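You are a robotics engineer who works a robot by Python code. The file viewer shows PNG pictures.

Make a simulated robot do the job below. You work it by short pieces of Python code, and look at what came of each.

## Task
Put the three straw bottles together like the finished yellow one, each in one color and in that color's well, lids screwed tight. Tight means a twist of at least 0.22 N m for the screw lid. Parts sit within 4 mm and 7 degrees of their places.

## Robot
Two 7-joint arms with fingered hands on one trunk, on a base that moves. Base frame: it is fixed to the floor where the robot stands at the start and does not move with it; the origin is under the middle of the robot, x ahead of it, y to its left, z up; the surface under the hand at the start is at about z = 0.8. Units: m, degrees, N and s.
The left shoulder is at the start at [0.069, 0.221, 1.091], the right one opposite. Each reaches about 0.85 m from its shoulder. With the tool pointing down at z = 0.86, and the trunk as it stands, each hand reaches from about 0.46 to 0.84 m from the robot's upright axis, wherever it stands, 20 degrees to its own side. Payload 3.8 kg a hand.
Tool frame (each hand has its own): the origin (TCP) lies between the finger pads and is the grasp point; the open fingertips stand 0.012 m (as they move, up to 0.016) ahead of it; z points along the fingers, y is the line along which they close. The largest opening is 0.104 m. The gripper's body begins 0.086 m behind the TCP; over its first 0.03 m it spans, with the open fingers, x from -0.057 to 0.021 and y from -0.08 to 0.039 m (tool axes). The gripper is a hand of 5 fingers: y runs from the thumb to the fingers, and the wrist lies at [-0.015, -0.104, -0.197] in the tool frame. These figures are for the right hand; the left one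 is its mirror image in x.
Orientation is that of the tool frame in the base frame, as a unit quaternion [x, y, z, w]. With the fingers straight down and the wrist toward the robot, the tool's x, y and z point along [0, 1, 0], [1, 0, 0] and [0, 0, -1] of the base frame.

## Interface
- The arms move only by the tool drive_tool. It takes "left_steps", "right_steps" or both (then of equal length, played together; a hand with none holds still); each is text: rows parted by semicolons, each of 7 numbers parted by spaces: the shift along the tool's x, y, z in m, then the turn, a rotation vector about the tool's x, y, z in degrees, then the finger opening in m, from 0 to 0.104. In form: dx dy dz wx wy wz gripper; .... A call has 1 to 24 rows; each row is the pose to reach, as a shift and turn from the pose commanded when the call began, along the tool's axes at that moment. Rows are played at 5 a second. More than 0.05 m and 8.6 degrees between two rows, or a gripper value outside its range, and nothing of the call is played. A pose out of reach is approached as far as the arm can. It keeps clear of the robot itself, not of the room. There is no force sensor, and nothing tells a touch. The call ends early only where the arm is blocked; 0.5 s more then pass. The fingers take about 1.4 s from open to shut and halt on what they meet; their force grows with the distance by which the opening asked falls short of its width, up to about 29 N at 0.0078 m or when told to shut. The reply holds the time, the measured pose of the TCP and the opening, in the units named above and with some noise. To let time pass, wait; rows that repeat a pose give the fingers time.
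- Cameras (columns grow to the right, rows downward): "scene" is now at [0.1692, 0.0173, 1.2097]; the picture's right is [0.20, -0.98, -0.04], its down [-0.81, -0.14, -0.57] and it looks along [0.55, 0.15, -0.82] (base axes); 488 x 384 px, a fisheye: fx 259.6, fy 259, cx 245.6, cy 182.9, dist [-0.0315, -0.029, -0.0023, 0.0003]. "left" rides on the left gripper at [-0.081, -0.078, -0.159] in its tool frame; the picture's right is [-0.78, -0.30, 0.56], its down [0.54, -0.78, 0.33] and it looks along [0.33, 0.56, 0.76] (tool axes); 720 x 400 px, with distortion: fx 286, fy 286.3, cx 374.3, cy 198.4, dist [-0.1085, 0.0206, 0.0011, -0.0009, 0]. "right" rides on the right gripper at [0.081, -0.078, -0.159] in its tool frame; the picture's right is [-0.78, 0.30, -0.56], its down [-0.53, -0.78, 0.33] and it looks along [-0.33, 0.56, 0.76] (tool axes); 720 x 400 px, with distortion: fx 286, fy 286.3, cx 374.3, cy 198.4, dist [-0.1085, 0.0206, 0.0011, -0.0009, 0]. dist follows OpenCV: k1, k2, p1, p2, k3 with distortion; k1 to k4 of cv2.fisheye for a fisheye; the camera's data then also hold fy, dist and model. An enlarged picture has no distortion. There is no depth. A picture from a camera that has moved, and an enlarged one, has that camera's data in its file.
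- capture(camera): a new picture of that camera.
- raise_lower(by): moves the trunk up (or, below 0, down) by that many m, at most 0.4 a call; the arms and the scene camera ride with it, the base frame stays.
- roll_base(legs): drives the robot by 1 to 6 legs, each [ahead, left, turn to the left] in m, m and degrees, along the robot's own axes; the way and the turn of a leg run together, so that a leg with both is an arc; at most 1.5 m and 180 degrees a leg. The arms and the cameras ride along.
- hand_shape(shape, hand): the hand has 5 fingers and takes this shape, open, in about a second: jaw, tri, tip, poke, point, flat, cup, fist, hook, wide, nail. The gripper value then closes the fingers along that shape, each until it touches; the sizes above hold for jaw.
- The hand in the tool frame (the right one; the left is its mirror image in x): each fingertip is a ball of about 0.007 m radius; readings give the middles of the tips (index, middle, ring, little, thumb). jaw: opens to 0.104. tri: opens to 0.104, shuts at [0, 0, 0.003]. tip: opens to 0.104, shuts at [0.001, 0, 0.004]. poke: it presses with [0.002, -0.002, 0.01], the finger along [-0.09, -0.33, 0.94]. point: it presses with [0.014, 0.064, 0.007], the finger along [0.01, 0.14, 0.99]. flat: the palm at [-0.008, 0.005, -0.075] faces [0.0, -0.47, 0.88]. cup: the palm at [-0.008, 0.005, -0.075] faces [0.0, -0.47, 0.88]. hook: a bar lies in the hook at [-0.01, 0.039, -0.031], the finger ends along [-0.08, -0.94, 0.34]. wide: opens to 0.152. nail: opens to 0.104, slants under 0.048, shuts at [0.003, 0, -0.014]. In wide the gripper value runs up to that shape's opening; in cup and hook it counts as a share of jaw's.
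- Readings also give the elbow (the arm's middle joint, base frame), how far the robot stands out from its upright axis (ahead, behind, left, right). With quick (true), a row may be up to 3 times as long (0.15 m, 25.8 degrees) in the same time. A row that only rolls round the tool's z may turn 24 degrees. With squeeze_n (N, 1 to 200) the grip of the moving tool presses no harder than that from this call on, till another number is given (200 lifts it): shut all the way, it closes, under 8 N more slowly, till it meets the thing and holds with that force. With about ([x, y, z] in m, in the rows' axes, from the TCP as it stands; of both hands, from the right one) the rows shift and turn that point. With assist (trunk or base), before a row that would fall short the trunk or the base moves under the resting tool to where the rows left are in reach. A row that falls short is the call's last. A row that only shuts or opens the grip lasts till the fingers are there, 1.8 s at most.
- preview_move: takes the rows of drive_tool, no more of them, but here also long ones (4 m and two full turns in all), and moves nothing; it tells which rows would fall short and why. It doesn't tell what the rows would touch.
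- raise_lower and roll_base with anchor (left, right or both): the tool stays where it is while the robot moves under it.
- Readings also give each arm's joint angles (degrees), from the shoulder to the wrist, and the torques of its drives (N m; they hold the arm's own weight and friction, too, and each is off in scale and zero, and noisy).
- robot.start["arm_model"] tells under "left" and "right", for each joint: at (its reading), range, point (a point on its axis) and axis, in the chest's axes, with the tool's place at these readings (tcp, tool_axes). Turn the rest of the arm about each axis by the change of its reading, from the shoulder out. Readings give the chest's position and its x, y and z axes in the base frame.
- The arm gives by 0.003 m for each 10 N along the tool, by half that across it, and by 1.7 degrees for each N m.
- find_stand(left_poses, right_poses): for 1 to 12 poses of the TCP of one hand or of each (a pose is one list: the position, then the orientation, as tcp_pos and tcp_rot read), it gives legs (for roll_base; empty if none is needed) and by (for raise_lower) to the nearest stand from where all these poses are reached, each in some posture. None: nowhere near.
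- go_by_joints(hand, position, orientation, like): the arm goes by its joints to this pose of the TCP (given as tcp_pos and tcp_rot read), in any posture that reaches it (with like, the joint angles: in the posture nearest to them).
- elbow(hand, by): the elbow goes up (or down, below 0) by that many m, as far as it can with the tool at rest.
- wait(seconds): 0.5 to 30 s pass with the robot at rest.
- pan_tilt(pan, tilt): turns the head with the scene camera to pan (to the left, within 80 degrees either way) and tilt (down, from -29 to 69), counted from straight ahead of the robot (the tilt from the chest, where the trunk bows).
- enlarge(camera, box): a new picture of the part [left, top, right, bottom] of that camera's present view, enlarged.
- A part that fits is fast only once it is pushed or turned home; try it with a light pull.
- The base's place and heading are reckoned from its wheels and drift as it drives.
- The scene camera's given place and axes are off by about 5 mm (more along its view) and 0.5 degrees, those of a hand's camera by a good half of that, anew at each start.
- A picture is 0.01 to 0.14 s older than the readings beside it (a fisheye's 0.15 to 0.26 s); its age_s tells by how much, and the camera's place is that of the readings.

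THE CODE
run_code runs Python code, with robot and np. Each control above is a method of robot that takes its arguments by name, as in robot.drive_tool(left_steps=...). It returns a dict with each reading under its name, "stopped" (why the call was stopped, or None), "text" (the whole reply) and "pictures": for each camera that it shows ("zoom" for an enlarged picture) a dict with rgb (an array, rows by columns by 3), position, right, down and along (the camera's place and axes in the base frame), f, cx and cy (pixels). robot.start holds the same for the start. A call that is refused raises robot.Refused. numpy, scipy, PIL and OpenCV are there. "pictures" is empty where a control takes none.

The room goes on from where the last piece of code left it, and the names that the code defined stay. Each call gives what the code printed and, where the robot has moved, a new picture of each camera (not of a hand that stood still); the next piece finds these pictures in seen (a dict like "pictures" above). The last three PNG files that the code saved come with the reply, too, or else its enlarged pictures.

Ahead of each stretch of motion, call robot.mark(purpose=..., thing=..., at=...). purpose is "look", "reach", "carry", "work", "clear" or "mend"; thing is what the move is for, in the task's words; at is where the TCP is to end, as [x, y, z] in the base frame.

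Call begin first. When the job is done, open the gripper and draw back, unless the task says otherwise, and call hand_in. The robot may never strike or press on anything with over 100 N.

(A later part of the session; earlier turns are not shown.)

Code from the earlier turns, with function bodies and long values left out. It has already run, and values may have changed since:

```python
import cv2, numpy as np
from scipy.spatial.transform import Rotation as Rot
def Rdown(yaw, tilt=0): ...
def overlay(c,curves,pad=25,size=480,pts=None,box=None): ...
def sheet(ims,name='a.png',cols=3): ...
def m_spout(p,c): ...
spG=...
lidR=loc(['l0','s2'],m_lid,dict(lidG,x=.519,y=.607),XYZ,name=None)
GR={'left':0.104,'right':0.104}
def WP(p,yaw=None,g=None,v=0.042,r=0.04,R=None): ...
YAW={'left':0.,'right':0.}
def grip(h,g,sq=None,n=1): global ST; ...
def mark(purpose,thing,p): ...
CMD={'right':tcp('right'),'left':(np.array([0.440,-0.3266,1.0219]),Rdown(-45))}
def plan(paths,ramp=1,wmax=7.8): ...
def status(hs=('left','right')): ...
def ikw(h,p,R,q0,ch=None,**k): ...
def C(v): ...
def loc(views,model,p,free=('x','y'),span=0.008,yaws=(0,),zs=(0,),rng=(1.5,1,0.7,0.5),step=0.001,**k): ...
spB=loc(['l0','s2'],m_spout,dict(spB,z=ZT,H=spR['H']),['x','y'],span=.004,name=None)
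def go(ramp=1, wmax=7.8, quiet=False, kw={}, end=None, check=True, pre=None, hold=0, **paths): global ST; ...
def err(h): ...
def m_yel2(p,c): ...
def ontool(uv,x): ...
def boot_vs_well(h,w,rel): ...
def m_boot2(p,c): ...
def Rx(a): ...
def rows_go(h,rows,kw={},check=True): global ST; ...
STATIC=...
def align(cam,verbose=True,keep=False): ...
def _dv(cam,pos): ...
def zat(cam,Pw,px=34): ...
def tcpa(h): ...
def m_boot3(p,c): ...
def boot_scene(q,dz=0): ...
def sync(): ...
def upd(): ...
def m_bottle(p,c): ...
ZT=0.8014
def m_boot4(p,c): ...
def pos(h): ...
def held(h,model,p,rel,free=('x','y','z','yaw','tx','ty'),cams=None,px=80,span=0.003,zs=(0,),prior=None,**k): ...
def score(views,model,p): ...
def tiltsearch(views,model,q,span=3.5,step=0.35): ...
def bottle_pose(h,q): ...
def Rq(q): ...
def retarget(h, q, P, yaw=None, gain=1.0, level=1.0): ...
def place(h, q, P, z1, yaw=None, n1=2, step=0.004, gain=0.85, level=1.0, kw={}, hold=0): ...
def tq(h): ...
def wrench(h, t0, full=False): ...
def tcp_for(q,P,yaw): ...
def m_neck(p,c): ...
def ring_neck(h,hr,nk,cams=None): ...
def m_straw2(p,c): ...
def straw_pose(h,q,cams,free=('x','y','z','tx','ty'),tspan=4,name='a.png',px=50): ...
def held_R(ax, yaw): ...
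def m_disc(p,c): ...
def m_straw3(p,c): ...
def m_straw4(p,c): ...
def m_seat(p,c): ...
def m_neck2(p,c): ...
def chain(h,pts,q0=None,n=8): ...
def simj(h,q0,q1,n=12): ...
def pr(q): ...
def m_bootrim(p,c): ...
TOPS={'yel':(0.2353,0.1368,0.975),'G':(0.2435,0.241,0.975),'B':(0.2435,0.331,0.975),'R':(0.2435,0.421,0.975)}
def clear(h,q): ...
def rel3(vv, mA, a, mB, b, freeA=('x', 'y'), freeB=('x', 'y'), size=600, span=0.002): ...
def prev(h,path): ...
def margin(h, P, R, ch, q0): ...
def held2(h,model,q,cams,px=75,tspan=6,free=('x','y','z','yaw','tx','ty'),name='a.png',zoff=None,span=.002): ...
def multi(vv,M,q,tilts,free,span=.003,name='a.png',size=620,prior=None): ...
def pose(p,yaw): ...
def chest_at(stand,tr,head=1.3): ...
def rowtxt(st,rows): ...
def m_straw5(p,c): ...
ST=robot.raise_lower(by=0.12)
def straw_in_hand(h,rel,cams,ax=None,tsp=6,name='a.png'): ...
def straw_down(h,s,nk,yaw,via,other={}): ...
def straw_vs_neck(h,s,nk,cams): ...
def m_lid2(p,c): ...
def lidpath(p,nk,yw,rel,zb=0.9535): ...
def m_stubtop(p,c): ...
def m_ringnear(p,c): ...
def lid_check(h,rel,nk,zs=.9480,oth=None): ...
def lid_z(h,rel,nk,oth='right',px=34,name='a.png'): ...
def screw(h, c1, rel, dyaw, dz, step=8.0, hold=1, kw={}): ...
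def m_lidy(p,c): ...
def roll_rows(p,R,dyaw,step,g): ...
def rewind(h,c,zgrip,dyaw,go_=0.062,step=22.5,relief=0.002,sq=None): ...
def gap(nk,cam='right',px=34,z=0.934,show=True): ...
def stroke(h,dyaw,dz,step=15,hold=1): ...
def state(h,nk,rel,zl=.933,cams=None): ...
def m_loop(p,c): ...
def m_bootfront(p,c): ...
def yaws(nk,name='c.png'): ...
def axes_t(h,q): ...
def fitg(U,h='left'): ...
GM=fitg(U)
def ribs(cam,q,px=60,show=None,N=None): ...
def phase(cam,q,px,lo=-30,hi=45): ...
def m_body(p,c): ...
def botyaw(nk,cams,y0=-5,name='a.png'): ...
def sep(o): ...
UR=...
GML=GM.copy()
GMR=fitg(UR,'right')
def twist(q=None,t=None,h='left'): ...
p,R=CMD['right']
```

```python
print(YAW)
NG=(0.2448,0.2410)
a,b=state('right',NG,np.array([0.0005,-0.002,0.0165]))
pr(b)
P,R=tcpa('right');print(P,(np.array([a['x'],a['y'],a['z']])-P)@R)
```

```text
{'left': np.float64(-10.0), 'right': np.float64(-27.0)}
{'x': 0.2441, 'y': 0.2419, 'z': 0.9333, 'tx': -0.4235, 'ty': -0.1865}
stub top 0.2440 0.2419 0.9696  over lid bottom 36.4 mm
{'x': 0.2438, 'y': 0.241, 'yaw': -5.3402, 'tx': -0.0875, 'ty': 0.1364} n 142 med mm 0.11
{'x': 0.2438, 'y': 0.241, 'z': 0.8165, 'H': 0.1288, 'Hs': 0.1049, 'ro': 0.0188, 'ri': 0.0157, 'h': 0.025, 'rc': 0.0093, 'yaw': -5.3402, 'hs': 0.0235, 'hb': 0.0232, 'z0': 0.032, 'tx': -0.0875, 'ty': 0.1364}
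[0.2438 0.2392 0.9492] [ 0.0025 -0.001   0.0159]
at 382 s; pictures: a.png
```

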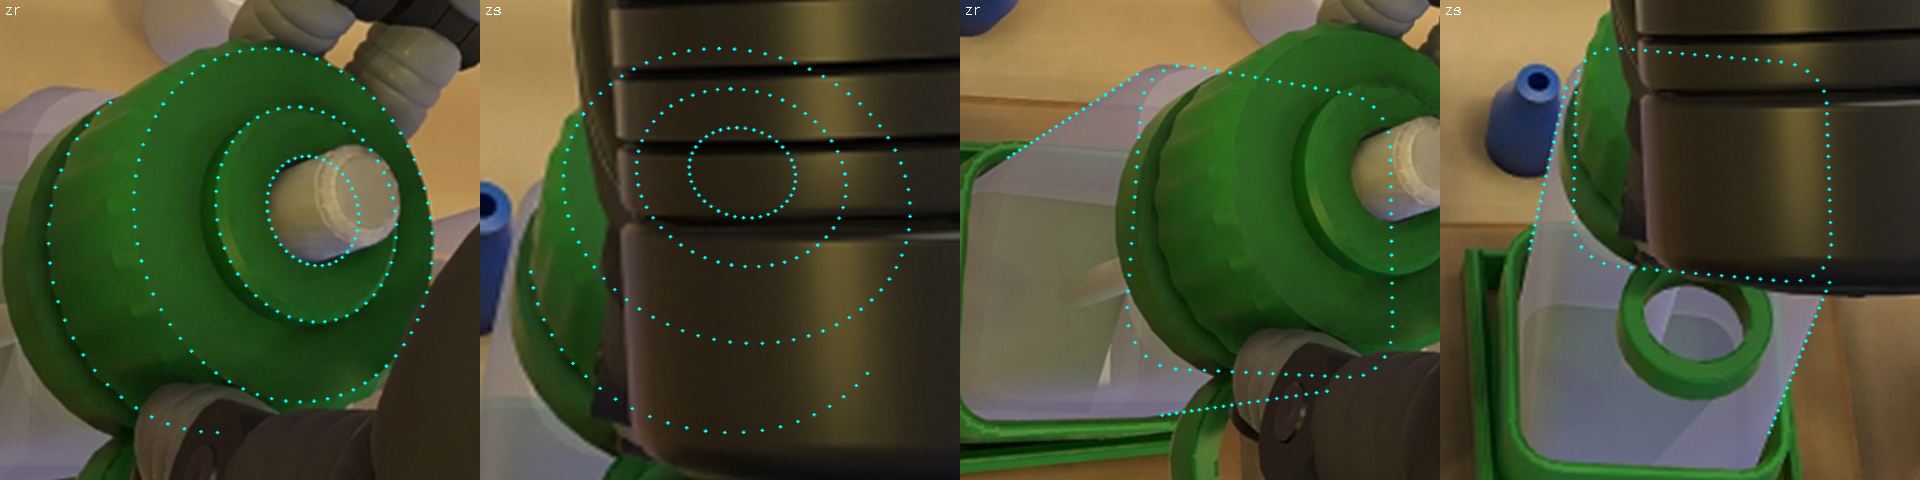

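```python
mark('work','green lid',(0.2440,0.2405,0.9475))
rewind('right',(0.2440,0.2405),0.9497,270,relief=0.001)
stroke('right',-190,-0.0025)
twist(h='right');print(ST['right_fingertips'])
```

```text
NOTE ['right turn: [170.0, 0.0]']
t 388.6 read [0.2439 0.2391 0.9495]
right p [0.2441 0.2406 0.9494] yaw -116.82 tilt [0.16 0.35] err mm [ 0.1  0.1 -0.3] deg [0.16 0.35 0.18] w 0.0394 
   q [90.6, 19.1, -115.2, 93.6, 95.6, -101.0, -168.7] elb [0.178 0.058 1.289] tq [17.86, 0.85, 4.48, -1.66, 0.2, -0.83, 0.21]
[[0.0086, 0.0259, 0.0043], [-0.0092, 0.0248, 0.0038], [-0.0256, -0.0074, -0.061], [-0.0357, -0.0071, -0.0666], [0.0001, -0.0293, 0.0032]]
  NOTE ['right turn: [140.0, -190.0]']
t 392.0 read [0.2443 0.2392 0.9478]
right p [0.2446 0.2402 0.9479] yaw 412.99 tilt [0.24 0.24] err mm [ 0.6 -0.3  0.7] deg [ 0.24  0.24 -0.01] w 0.0386 
   q [82.8, 63.4, -110.7, 124.6, 56.1, -33.7, 22.3] elb [ 0.043 -0.12   1.274] tq [11.02, 1.77, 4.13, 1.24, 0.04, 0.15, 0.19]
M wrist (tool) [0.49 0.03 0.  ] twist 0.06 side force 0.1 N cond 3.3
[[0.0086, 0.0259, 0.0043], [-0.0076, 0.0253, 0.0032], [-0.0252, -0.004, -0.0661], [-0.0379, -0.0061, -0.0716], [0.001, -0.0294, 0.0028]]
at 392 s; pictures: scene, right
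```

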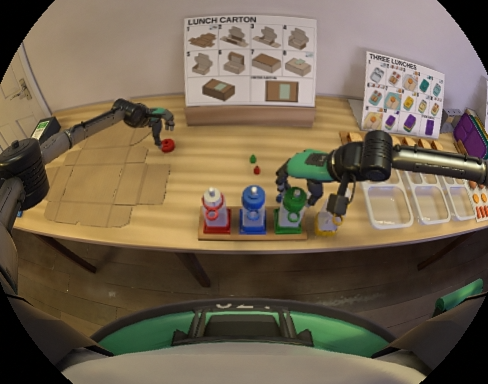

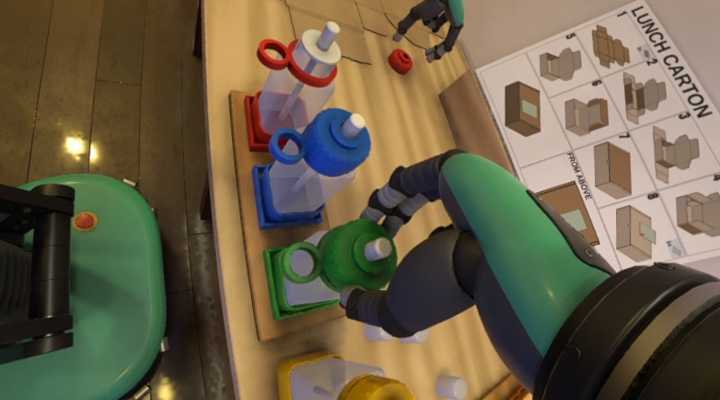

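```python
stroke('right',-40,0,step=10)
twist(h='right');print(ST['right_fingertips'])
a,b=state('right',NG,np.array([0.0005,-0.002,0.0165]))
```

```text
NOTE ['right turn: [100.0, -50.0]']
t 393.5 read [0.2442 0.2397 0.9478]
right p [0.2439 0.2398 0.9471] yaw 13.29 tilt [ 0.14 -0.1 ] err mm [-0.1 -0.7 -0.1] deg [ 0.14 -0.1   0.29] w 0.0379 
   q [68.8, 58.3, -99.6, 131.9, 24.4, -64.8, 77.6] elb [ 0.057 -0.103  1.231] tq [11.94, 2.23, 4.6, 1.42, -0.41, 0.08, 0.35]
M wrist (tool) [0.09 0.13 0.13] twist 0.21 side force 0.7 N cond 1.6
[[0.0091, 0.0252, 0.004], [-0.0082, 0.0265, 0.0032], [-0.0252, -0.004, -0.0661], [-0.0379, -0.0061, -0.0716], [-0.0038, -0.0287, 0.0032]]
{'x': 0.2422, 'y': 0.2411, 'z': 0.932, 'tx': 0.1072, 'ty': -0.5479}
stub top 0.2437 0.2400 0.9676  over lid bottom 35.6 mm
{'x': 0.2433, 'y': 0.2409, 'yaw': -5.5675, 'tx': 0.4106, 'ty': 0.063} n 157 med mm 0.08
at 393 s; pictures: scene, right, a.png
```

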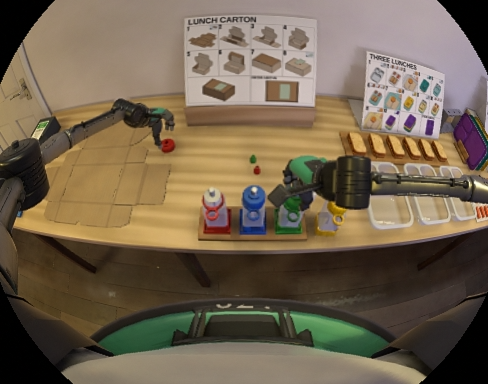

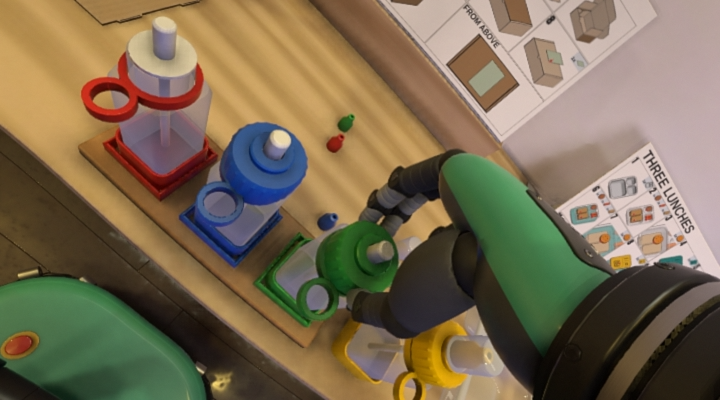

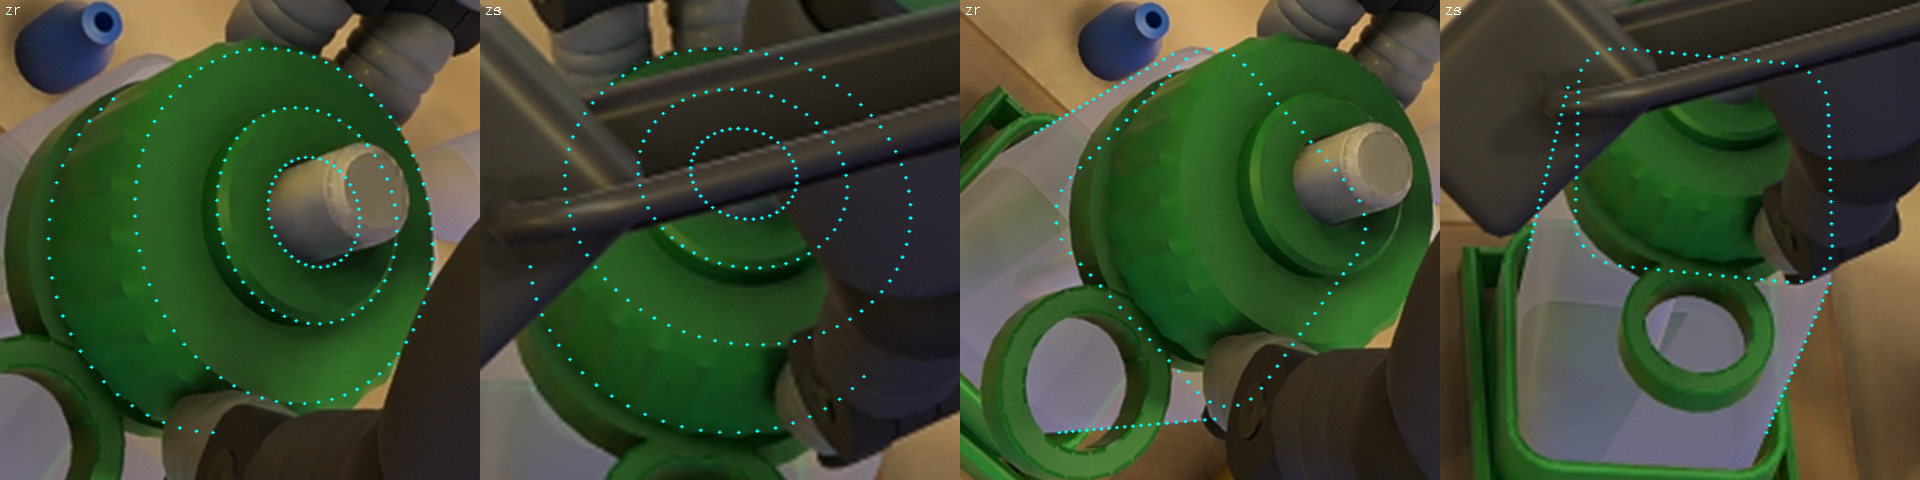

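```python
stroke('right',-16,0,step=6)
twist(h='right');print(ST['right_fingertips'])
a,b=state('right',NG,np.array([0.0005,-0.002,0.016]),cams=('right',))
```

```text
NOTE ['right turn: [80.0, -250.0]']
t 394.5 read [0.2444 0.2395 0.9476]
right p [0.2448 0.2411 0.9476] yaw -2.20 tilt [ 0.4  -0.08] err mm [0.8 0.6 0.4] deg [ 0.4  -0.08  0.8 ] w 0.0377 
   q [67.3, 53.0, -98.5, 131.4, 22.8, -78.4, 92.5] elb [ 0.073 -0.088  1.218] tq [11.76, 2.56, 4.71, 1.65, -0.42, -0.21, 0.61]
M wrist (tool) [0.13 0.18 0.41] twist 0.52 side force 0.9 N cond 1.2
[[0.01, 0.0248, 0.0042], [-0.0072, 0.0254, 0.004], [-0.0252, -0.004, -0.0661], [-0.0379, -0.0061, -0.0716], [-0.0038, -0.0287, 0.0032]]
{'x': 0.2426, 'y': 0.2419, 'z': 0.9326, 'tx': -0.2288, 'ty': -0.2942}
stub top 0.2448 0.2390 0.9661  over lid bottom 33.6 mm
{'x': 0.2431, 'y': 0.2418, 'yaw': -10.7195, 'tx': 0.4962, 'ty': 0.7856} n 81 med mm 0.09
at 394 s; pictures: scene, right, a.png
```

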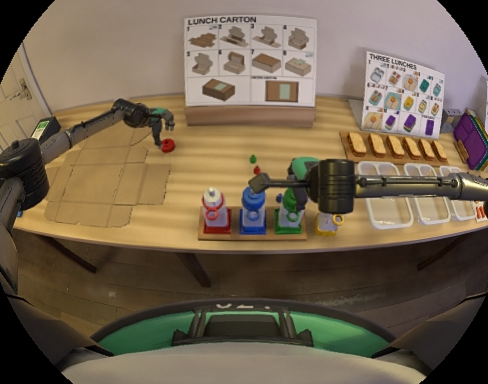

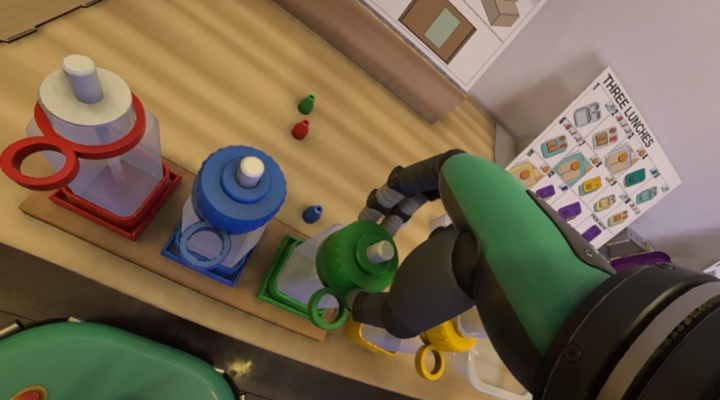

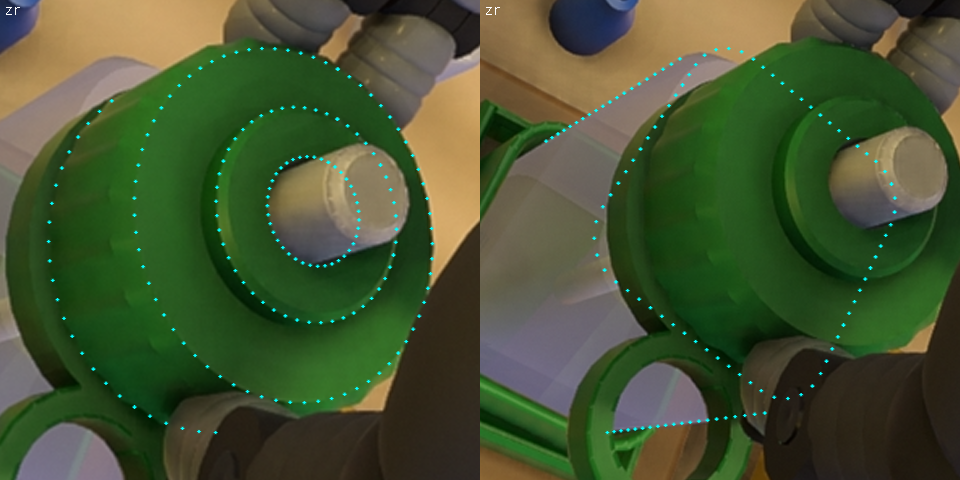

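```python
stroke('right',20,0,step=7)
twist(h='right');print(ST['right_fingertips'])
align('scene',False)
r,bo=yaws(NG)
b=botyaw(NG,dict(scene=24,right=70))
```

```text
NOTE ['right turn: [100.0, -230.0]']
t 395.7 read [0.2462 0.2383 0.9479]
right p [0.2444 0.2393 0.9471] yaw 17.07 tilt [-0.09 -0.23] err mm [ 0.4 -1.2 -0.1] deg [-0.09 -0.23  0.07] w 0.038 
   q [69.6, 59.6, -100.2, 131.8, 25.4, -61.5, 73.5] elb [ 0.051 -0.112  1.236] tq [10.36, 1.22, 3.91, 2.35, -0.11, 0.16, 0.17]
M wrist (tool) [ 0.47  0.14 -0.1 ] twist 0.01 side force 0.7 N cond 1.7
[[0.0079, 0.0258, 0.0042], [-0.0089, 0.0221, 0.003], [-0.0252, -0.004, -0.0661], [-0.0379, -0.0061, -0.0716], [0.0078, -0.0291, 0.0021]]
ring 0.2442 0.2437 yaw 175.9 | boot 0.2446 0.2409 yaw -2.2
{'x': 0.2435, 'y': 0.2419, 'yaw': -6.5181, 'tx': 0.005, 'ty': 0.0007} n 74 med mm 0.13
at 396 s; pictures: scene, right, c.png, a.png
```

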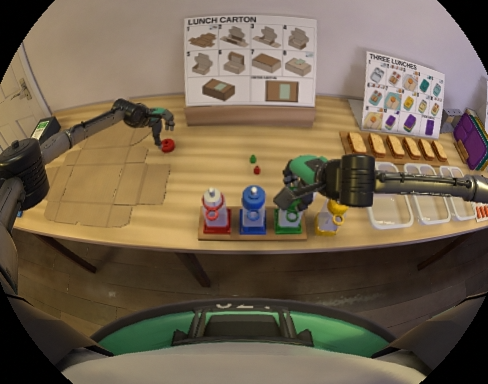

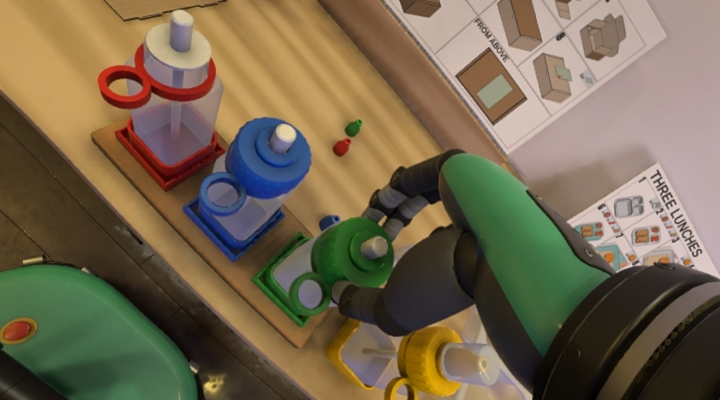

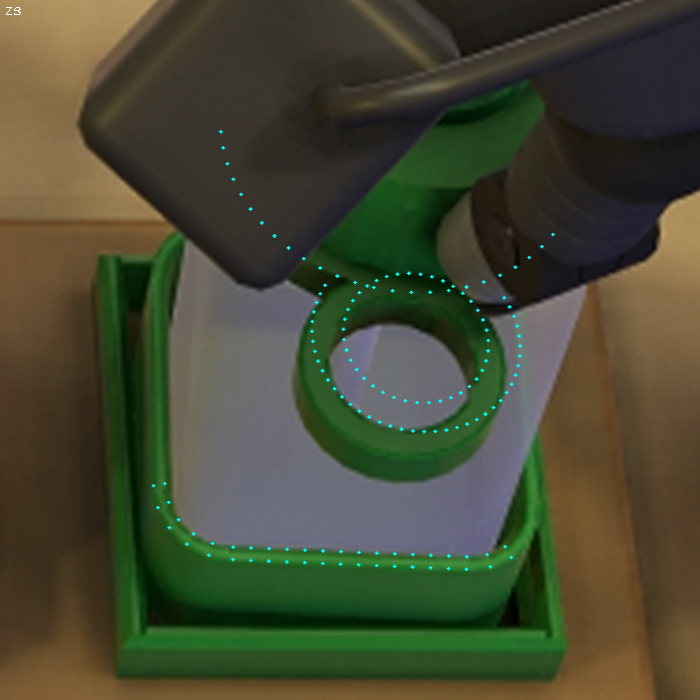

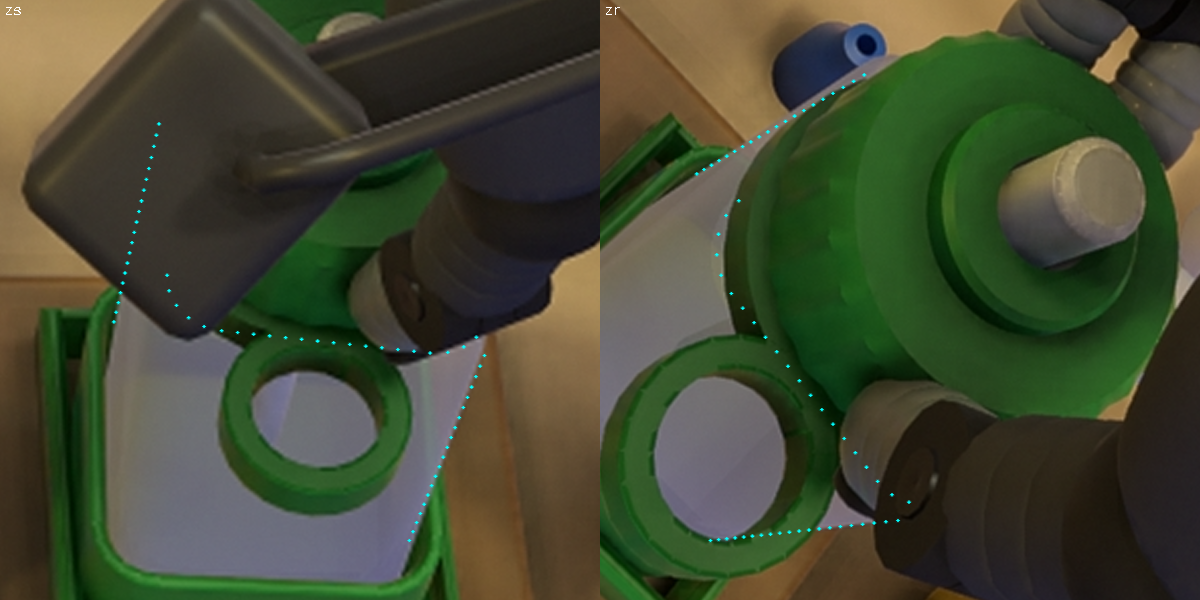

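```python
stroke('right',7,0,step=4)
twist(h='right');print(ST['right_fingertips'])
b=botyaw(NG,dict(scene=24,right=70),y0=-1)
v=zat('scene',[*NG,.88],22);v2=zat('right',[NG[0]-.03,NG[1],.922],45)
r=loc([v,v2],m_loop,dict(x=b['x'],y=b['y'],z=.9222,yaw=176),['x','y','yaw'],span=.002,step=.0005,yaws=(-15,-12,-9,-6,-3,0,3,6),name='c.png',size=600)
bo=loc([v],m_bootfront,dict(x=NG[0],y=NG[1],z=.8128,yaw=-1),['x','y','yaw'],span=.002,step=.0005,yaws=(-4,-3,-2,-1,0,1,2),name=None,rng=(.6,.4))
```

```text
NOTE ['right turn: [110.0, -220.0]']
t 396.5 read [0.2457 0.2379 0.9479]
right p [0.2447 0.2386 0.9485] yaw 23.69 tilt [ 0.07 -0.07] err mm [ 0.7 -1.9  1.3] deg [ 0.07 -0.07 -0.31] w 0.0375 
   q [71.8, 61.2, -102.0, 131.2, 28.2, -55.4, 66.6] elb [ 0.049 -0.114  1.242] tq [11.1, 2.58, 4.11, 2.26, -0.23, 0.24, 0.15]
M wrist (tool) [ 0.28  0.11 -0.11] twist -0.03 side force 0.6 N cond 1.9
[[0.0077, 0.0275, 0.0031], [-0.0088, 0.0232, 0.0024], [-0.0252, -0.004, -0.0661], [-0.0379, -0.0061, -0.0716], [0.0046, -0.0278, 0.003]]
{'x': 0.2429, 'y': 0.2419, 'yaw': 2.2798, 'tx': -0.1831, 'ty': 0.0302} n 114 med mm 0.13
{'x': 0.2404, 'y': 0.2439, 'yaw': 182.7809} n 164 med mm 0.13
{'x': 0.2452, 'y': 0.2413, 'yaw': 1.109} n 42 med mm 0.08
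at 397 s; pictures: scene, right, a.png, c.png
```

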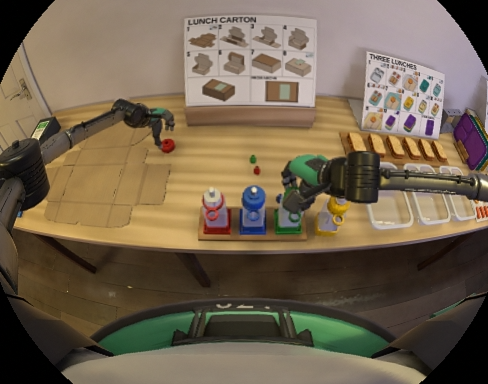

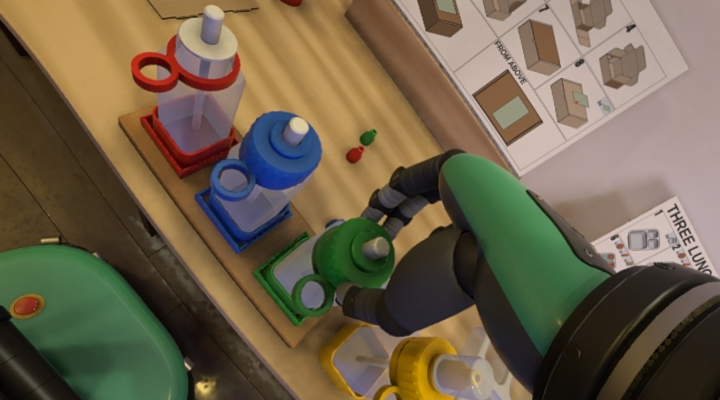

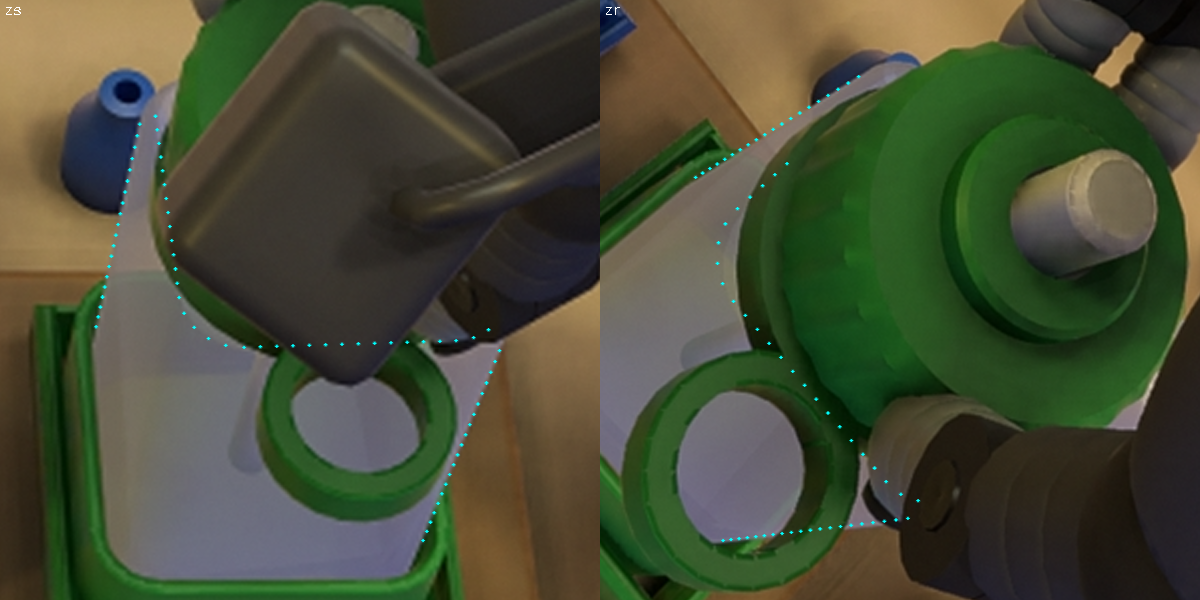

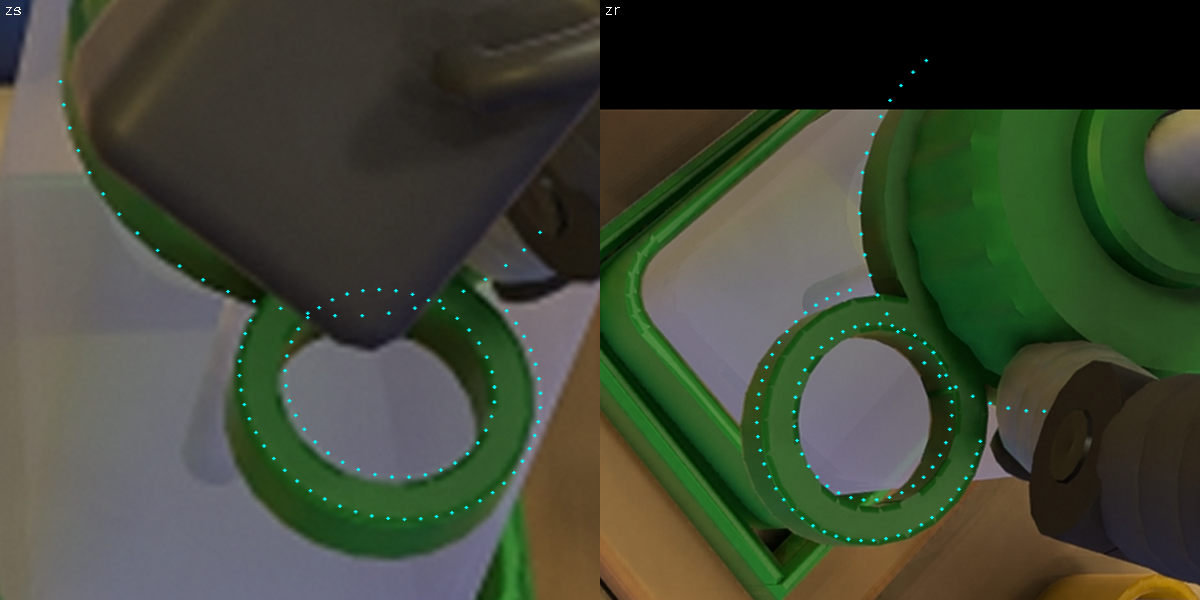

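```python
for k in STATIC:pr({a:b for a,b in globals()[k].items()})
print(TOPS)
align('left');P,R=tcpa('left')
v=zat('left',[lidR['x'],lidR['y'],ZT+.015],50)
al=loc([v],m_lid2,dict(x=lidR['x'],y=lidR['y'],z=ZT,H=.025),['x','y'],span=.003,step=.0005,size=600)
print('tcpa',P,'lid-tcp',np.array([al['x'],al['y'],ZT])-P,'CMD',CMD['left'][0])
# preview: left down, up, to red, stroke
p,R=CMD['left'];NR=(0.2436,0.4196)
for y0 in (33,45,60):
    poses=[(p+[0,0,-.038],R,0),(p+[0,0,.02],R,0),(np.array([.45,.56,1.0]),Rdown(10),0),(np.array([.27,.435,1.03]),Rdown(y0-5),0),(np.array([*NR,.99]),Rdown(y0),0),(np.array([*NR,.953]),Rdown(y0),0)]+[(np.array([*NR,.951]),Rdown(y0-20*k),0) for k in range(1,16)]
    print(y0,robot.preview_move(left_steps=rowtxt(CMD['left'],poses))['text'][:500])
for yw in (45,60,75,90,110):
    q=chain('right',[(.244,.2405,1.02,24),(.40,.30,1.0,(24+yw)/2),(spG['x'],spG['y'],.816,yw)]);print(yw,clear('right',q))
```

```text
{'x': 0.454, 'y': 0.3272, 'z': 0.8019, 'H': 0.027, 'rh': 0.0023, 'rt': 0.005, 'r': 0.0094}
{'x': 0.4122, 'y': 0.3162, 'z': 0.8018, 'H': 0.0271, 'rh': 0.0023, 'rt': 0.005, 'r': 0.0094}
{'x': 0.3176, 'y': 0.2558, 'z': 0.8017, 'H': 0.0271, 'rh': 0.0023, 'rt': 0.005, 'r': 0.0094}
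{'x': 0.514, 'y': 0.6063, 'z': 0.8023, 'H': 0.0247, 'H1': 0.0188, 'rh': 0.0067, 'rb': 0.0125, 'rt': 0.0242, 'r': 0.0247}
{'x': 0.2353, 'y': 0.1368, 'z': 0.9173, 'yaw': 174.6177}
{'x': 0.4085, 'y': 0.0655, 'z': 0.8018, 'H': 0.0305, 'r': 0.0133, 'rt': 0.0121}
{'x': 0.3701, 'y': 0.1487, 'z': 0.8018, 'H': 0.0306, 'r': 0.0133, 'rt': 0.012}
{'x': 0.325, 'y': 0.1667, 'z': 0.8018, 'H': 0.0306, 'r': 0.0133, 'rt': 0.0119}
{'yel': (0.2353, 0.1368, 0.975), 'G': (0.2435, 0.241, 0.975), 'B': (0.2435, 0.331, 0.975), 'R': (0.2435, 0.421, 0.975)}
align left mm [ 0.09  2.11 -0.46] deg [-0.076  0.005  0.006] nA 0 {'lidR': 0.1}
{'x': 0.5143, 'y': 0.6062} n 184 med mm 0.09
tcpa [0.5138 0.6057 0.8552] lid-tcp [ 0.0005  0.0005 -0.0538] CMD [0.514  0.6063 0.855 ]
33 left hand would fall short: row 21 (row 21: joint 7 at its end (1 is at the shoulder); short by 0.0 m and 16.0 degrees; another posture of the arm reaches the last pose; with assist the robot looks for a place from which the rows are in reach)
left fingertips at the last pose, as now bent (base frame): [[0.253, 0.458, 0.947], [0.236, 0.457, 0.947], [0.222, 0.41, 1.006], [0.211, 0.408, 1.013], [0.249, 0.378, 0.947]]
45 left hand would fall short: row 21 (row 21: joint 7 at its end (1 is at the shoulder); short by 0.0 m and 4.0 degrees; another posture of the arm reaches the last pose; with assist the robot looks for a place from which the rows are in reach)
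left fingertips at the last pose, as now bent (base frame): [[0.245, 0.458, 0.947], [0.228, 0.454, 0.947], [0.224, 0.405, 1.006], [0.214, 0.401, 1.013], [0.257, 0.38, 0.947]]
60 every row is in reach
left fingertips at the last pose, as now bent (base frame): [[0.235, 0.457, 0.947], [0.219, 0.448, 0.947], [0.228, 0.4, 1.006], [0.219, 0.393, 1.012], [0.267, 0.384, 0.947]]
(0.244, 0.2405, 1.02, 24) True [ 80.  64. -97. 137.  42. -61.  62.]
(0.4, 0.3, 1.0, 34.5) True [ 83.  39. -96.  97.  61. -47.  35.]
(np.float64(0.4539535735257781), np.float64(0.3272447823281387), 0.816, 45) True [ 65.  15. -98.  49.  87. -26. -12.]
45 (array([0.148, 0.083, 1.169]), array([0.391, 0.243, 1.013]), {'yel': (0.116, 0.205), 'G': (0.111, 0.117), 'B': (0.155, 0.083), 'R': (0.219, 0.119)})
(0.244, 0.2405, 1.02, 24) True [ 80.  64. -97. 137.  42. -61.  62.]
(0.4, 0.3, 1.0, 42.0) True [ 83.  39. -97.  95.  70. -43.  22.]
(np.float64(0.4539535735257781), np.float64(0.3272447823281387), 0.816, 60) True [ 61.  10. -88.  36. 105. -36. -51.]
60 (array([0.146, 0.108, 1.159]), array([0.415, 0.229, 1.013]), {'yel': (0.117, 0.182), 'G': (0.119, 0.102), 'B': (0.17, 0.091), 'R': (0.24, 0.143)})
(0.244, 0.2405, 1.02, 24) True [ 80.  64. -97. 137.  42. -61.  62.]
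(0.4, 0.3, 1.0, 49.5) True [ 84.  39. -98.  92.  79. -41.   8.]
(np.float64(0.4539535735257781), np.float64(0.3272447823281387), 0.816, 75) False [ 62.  -3. -81.  11. 116. -51. -83.]
75 (array([0.147, 0.171, 1.167]), array([0.435, 0.222, 1.016]), {'yel': (0.134, 0.162), 'G': (0.123, 0.095), 'B': (0.169, 0.106), 'R': (0.239, 0.167)})
(0.244, 0.2405, 1.02, 24) True [ 80.  64. -97. 137.  42. -61.  62.]
(0.4, 0.3, 1.0, 57.0) True [ 84.  38. -98.  89.  89. -41.  -7.]
(np.float64(0.4539535735257781), np.float64(0.3272447823281387), 0.816, 90) False [ 63.  -6. -80.   5. 117. -61. -98.]
90 (array([0.146, 0.186, 1.172]), array([0.435, 0.22 , 1.018]), {'yel': (0.14, 0.138), 'G': (0.125, 0.082), 'B': (0.168, 0.112), 'R': (0.237, 0.183)})
(0.244, 0.2405, 1.02, 24) True [ 80.  64. -97. 137.  42. -61.  62.]
(0.4, 0.3, 1.0, 67.0) True [ 83.  37. -96.  84. 100. -44. -26.]
(np.float64(0.4539535735257781), np.float64(0.3272447823281387), 0.816, 110) False [  64.   -6.  -85.    5.  119.  -72. -112.]
110 (array([0.148, 0.189, 1.176]), array([0.44 , 0.226, 1.03 ]), {'yel': (0.149, 0.122), 'G': (0.133, 0.086), 'B': (0.172, 0.133), 'R': (0.238, 0.208)})
at 397 s; pictures: scene, a.png
```

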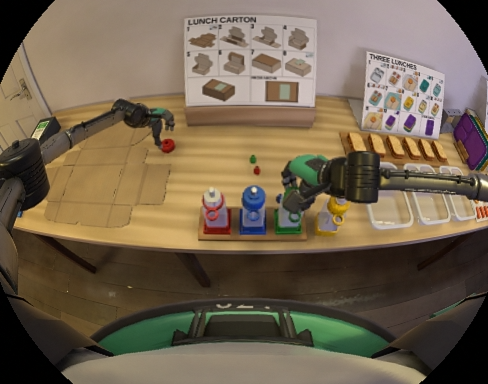

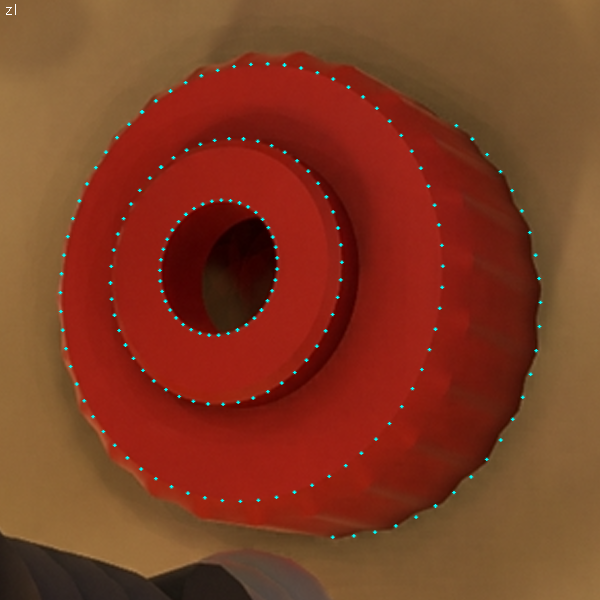

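```python
align('scene');align('right')
vs=zat('scene',[.29,.27,.81],26);vr=zat('right',[.30,.28,.81],50)
def m_edge(p,c):
    ys=np.linspace(.20,.46,60)
    return [np.c_[np.full(60,x),ys,np.full(60,.8114)] for x in (.28,.29,.30)]
sheet([overlay(C(v),m_edge(None,None)+m_spout(spB,C(v)),size=900,pad=10) for v in (vs,vr)])
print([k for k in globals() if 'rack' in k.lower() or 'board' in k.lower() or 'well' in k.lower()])
for yw in (110,120,130,140):
    q=chain('right',[(.244,.2405,1.02,24),(.31,.25,1.02,yw-10),(spB['x'],spB['y'],.816,yw)]);print(yw,clear('right',q))
```

```text
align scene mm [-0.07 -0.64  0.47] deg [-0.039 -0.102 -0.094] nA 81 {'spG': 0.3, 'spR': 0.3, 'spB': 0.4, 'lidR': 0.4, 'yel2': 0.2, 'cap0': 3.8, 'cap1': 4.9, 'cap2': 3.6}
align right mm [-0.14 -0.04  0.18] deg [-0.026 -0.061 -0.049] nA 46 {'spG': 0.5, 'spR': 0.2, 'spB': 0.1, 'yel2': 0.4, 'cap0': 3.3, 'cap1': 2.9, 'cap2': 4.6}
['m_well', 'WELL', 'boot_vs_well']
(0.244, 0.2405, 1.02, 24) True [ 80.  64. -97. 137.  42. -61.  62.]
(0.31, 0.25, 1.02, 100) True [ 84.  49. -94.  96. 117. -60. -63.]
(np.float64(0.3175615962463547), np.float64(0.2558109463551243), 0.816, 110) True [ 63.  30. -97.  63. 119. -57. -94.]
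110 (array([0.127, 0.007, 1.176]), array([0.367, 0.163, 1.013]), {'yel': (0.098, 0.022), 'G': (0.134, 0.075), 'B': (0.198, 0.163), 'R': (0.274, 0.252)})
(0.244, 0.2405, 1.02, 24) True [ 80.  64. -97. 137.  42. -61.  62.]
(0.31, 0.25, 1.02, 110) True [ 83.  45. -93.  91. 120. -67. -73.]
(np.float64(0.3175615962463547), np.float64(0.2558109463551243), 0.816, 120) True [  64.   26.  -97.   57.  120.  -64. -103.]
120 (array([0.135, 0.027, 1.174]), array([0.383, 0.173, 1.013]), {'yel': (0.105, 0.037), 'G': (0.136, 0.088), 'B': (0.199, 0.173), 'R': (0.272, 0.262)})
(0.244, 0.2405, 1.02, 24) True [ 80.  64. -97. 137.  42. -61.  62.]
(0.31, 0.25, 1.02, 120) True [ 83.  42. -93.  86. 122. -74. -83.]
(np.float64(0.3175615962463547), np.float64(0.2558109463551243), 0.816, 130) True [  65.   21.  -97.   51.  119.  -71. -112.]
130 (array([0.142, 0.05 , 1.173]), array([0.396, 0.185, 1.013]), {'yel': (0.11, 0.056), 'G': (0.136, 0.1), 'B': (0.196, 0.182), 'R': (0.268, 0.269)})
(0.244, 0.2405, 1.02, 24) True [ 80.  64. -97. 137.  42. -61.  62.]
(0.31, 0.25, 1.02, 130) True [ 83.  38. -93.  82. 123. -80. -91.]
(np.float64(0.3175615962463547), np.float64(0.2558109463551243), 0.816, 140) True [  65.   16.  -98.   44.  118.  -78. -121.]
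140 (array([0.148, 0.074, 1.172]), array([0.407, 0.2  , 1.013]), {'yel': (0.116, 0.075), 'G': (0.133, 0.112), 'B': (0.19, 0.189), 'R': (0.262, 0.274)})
at 397 s; pictures: a.png
```

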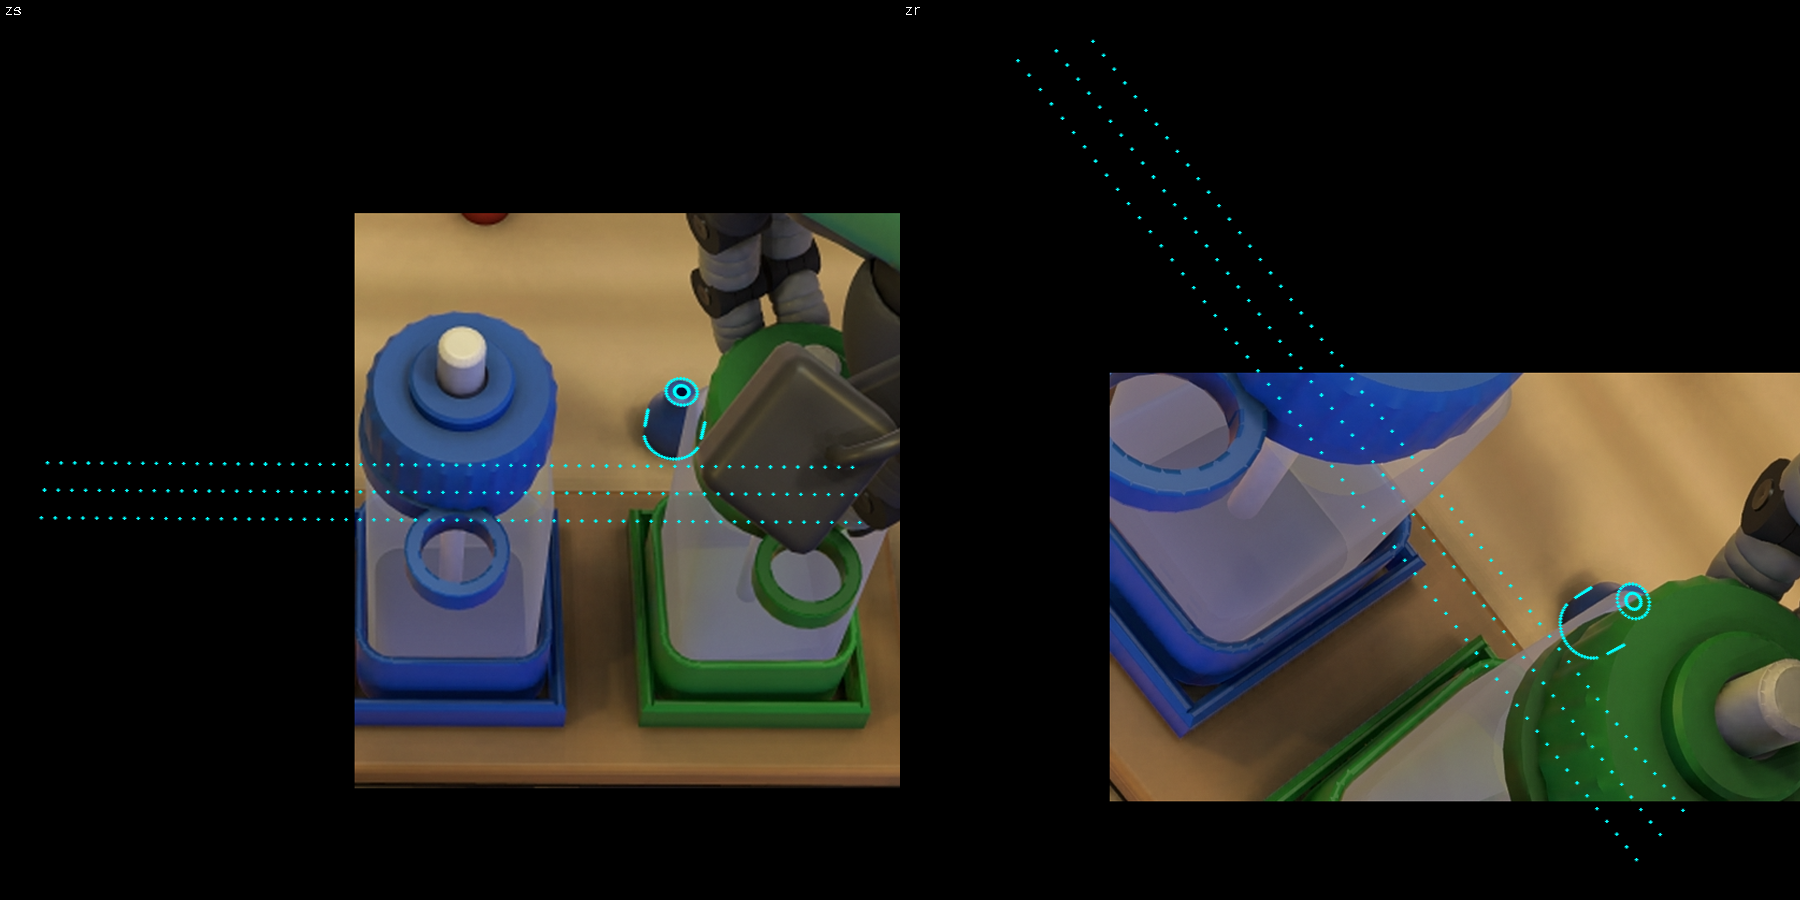

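```python
Ry=lambda a:Rot.from_euler('y',a,degrees=True).as_matrix()
RB_=Ry(12)@Rdown(110)
p,R=CMD['right']
hB=np.array([spB['x']+.0008,spB['y'],.856])
pathR=[WP(p+[0,0,.045],YAW['right']+6,v=.025,r=.015),WP([.29,.25,1.01],70,g=0.031,r=.03),WP([hB[0]+.006,hB[1],.96],106,R=Ry(10)@Rdown(106),r=.04),WP(hB,110,R=RB_,v=.03)]
pl,Rl=CMD['left'];pathL=[WP(pl+[.0004,.0004,-.0373],YAW['left'],v=.005)]
g0=dict(GR);GR['right']=0.062
o=plan(dict(right=pathR,left=pathL));GR.update(g0)
q=np.array(ST['right_joint angles'],float)
for r in o['right'][1]:
    q,ok=ikw('right',r[0],r[1],q);c=clear('right',q);print(np.round(r[0],3),round(r[3]),r[2],ok,np.round(q),c[2]['yel'],c[2]['G'],c[2]['B'])
print(prev('right',pathR))
```

```text
[0.244 0.24  0.959] 26 0.062 True [  74.   62. -102.  132.   31.  -55.   64.] (0.197, 0.213) (0.203, 0.173) (0.24, 0.175)
[0.245 0.241 0.983] 29 0.062 True [  77.   63. -101.  133.   38.  -54.   58.] (0.217, 0.227) (0.224, 0.193) (0.26, 0.198)
[0.252 0.242 0.994] 37 0.031 True [  80.   64. -101.  132.   46.  -49.   46.] (0.223, 0.227) (0.232, 0.2) (0.27, 0.209)
[0.26  0.244 0.998] 44 0.031 True [  83.   64. -102.  128.   55.  -44.   33.] (0.223, 0.222) (0.234, 0.2) (0.274, 0.214)
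[0.268 0.246 1.002] 51 0.031 True [  85.   63. -103.  125.   66.  -41.   19.] (0.224, 0.216) (0.236, 0.199) (0.277, 0.218)
[0.277 0.247 1.003] 59 0.031 True [  87.   61. -103.  120.   77.  -40.    4.] (0.226, 0.21) (0.238, 0.198) (0.28, 0.221)
[0.285 0.249 1.003] 66 0.031 True [  87.   59. -103.  115.   89.  -40.  -12.] (0.226, 0.203) (0.239, 0.196) (0.282, 0.224)
[0.293 0.25  1.   ] 73 0.031 True [  86.   56. -102.  110.  100.  -43.  -27.] (0.225, 0.195) (0.239, 0.193) (0.282, 0.225)
[0.3   0.252 0.994] 81 0.031 True [  84.   53. -100.  103.  108.  -47.  -40.] (0.224, 0.187) (0.238, 0.188) (0.282, 0.225)
[0.307 0.253 0.985] 88 0.031 True [ 82.  49. -98.  96. 115. -53. -52.] (0.222, 0.178) (0.236, 0.183) (0.28, 0.224)
[0.313 0.254 0.974] 95 0.031 True [ 80.  44. -97.  87. 120. -59. -62.] (0.218, 0.168) (0.233, 0.176) (0.277, 0.222)
[0.319 0.255 0.956] 102 0.031 True [ 77.  38. -96.  78. 124. -66. -72.] (0.208, 0.153) (0.228, 0.165) (0.271, 0.217)
[0.322 0.256 0.927] 107 0.031 True [ 74.  33. -95.  68. 125. -70. -81.] (0.187, 0.129) (0.211, 0.145) (0.258, 0.205)
[0.321 0.256 0.898] 108 0.031 True [ 71.  30. -96.  62. 126. -71. -85.] (0.165, 0.104) (0.192, 0.125) (0.244, 0.191)
[0.319 0.256 0.87 ] 109 0.031 True [ 68.  27. -96.  56. 126. -72. -90.] (0.144, 0.082) (0.175, 0.108) (0.232, 0.181)
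[0.318 0.256 0.856] 110 0.031 True [ 67.  25. -96.  53. 126. -72. -92.] (0.133, 0.072) (0.166, 0.101) (0.227, 0.177)
(16, 'every row is in reach')
at 397 s; pictures: scene
```

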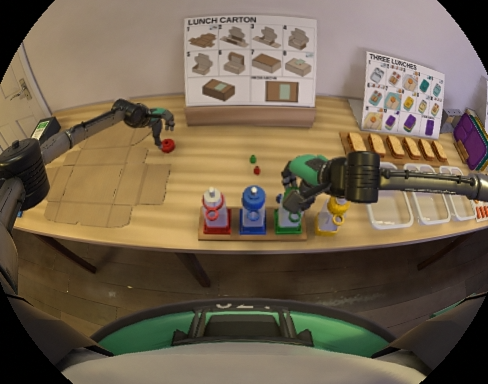

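```python
mark('reach','blue spout and red lid',hB)
go(right=pathR,left=pathL,pre={'right':0.062},end={'left':0},hold=1,kw=dict(squeeze_n=14))
print(ST['left_fingertips'],ST['right_fingertips'])
STATIC.pop('lidR',None)
```

```text
NOTE ['left turn: [0.0, 0.0]', 'right turn: [50.0, -20.0]']
t 403.2 19 rows
right p [0.3211 0.2564 0.854 ] yaw 110.01 tilt [ 0.05 11.77] err mm [ 2.8  0.5 -2. ] deg [ 0.05 -0.23  0.  ] w 0.031 
   q [65.4, 24.4, -93.2, 51.9, 124.0, -72.9, -92.0] elb [0.14  0.036 1.179] tq [18.77, 1.33, 3.94, 0.24, 0.85, -0.33, 0.1]
left p [0.5146 0.605  0.8177] yaw -10.16 tilt [0.3  0.07] err mm [ 0.2 -1.6  0. ] deg [ 0.3   0.08 -0.16] w 0.0385 
   q [63.0, 26.1, -91.5, 38.0, 80.3, -24.8, 6.2] elb [0.126 0.676 1.176] tq [23.37, 1.83, 4.61, -0.33, -0.07, 0.81, -0.04]
[[-0.0098, 0.0246, 0.004], [0.0088, 0.026, 0.0037], [0.0254, -0.0073, -0.06], [0.0365, -0.0079, -0.0663], [0.0, -0.0291, 0.0032]] [[0.0097, 0.0217, 0.0038], [-0.0088, 0.0224, 0.0048], [-0.0249, -0.006, -0.055], [-0.0353, -0.0084, -0.0621], [0.0005, -0.0234, 0.003]]
at 403 s; pictures: scene, right, left
```

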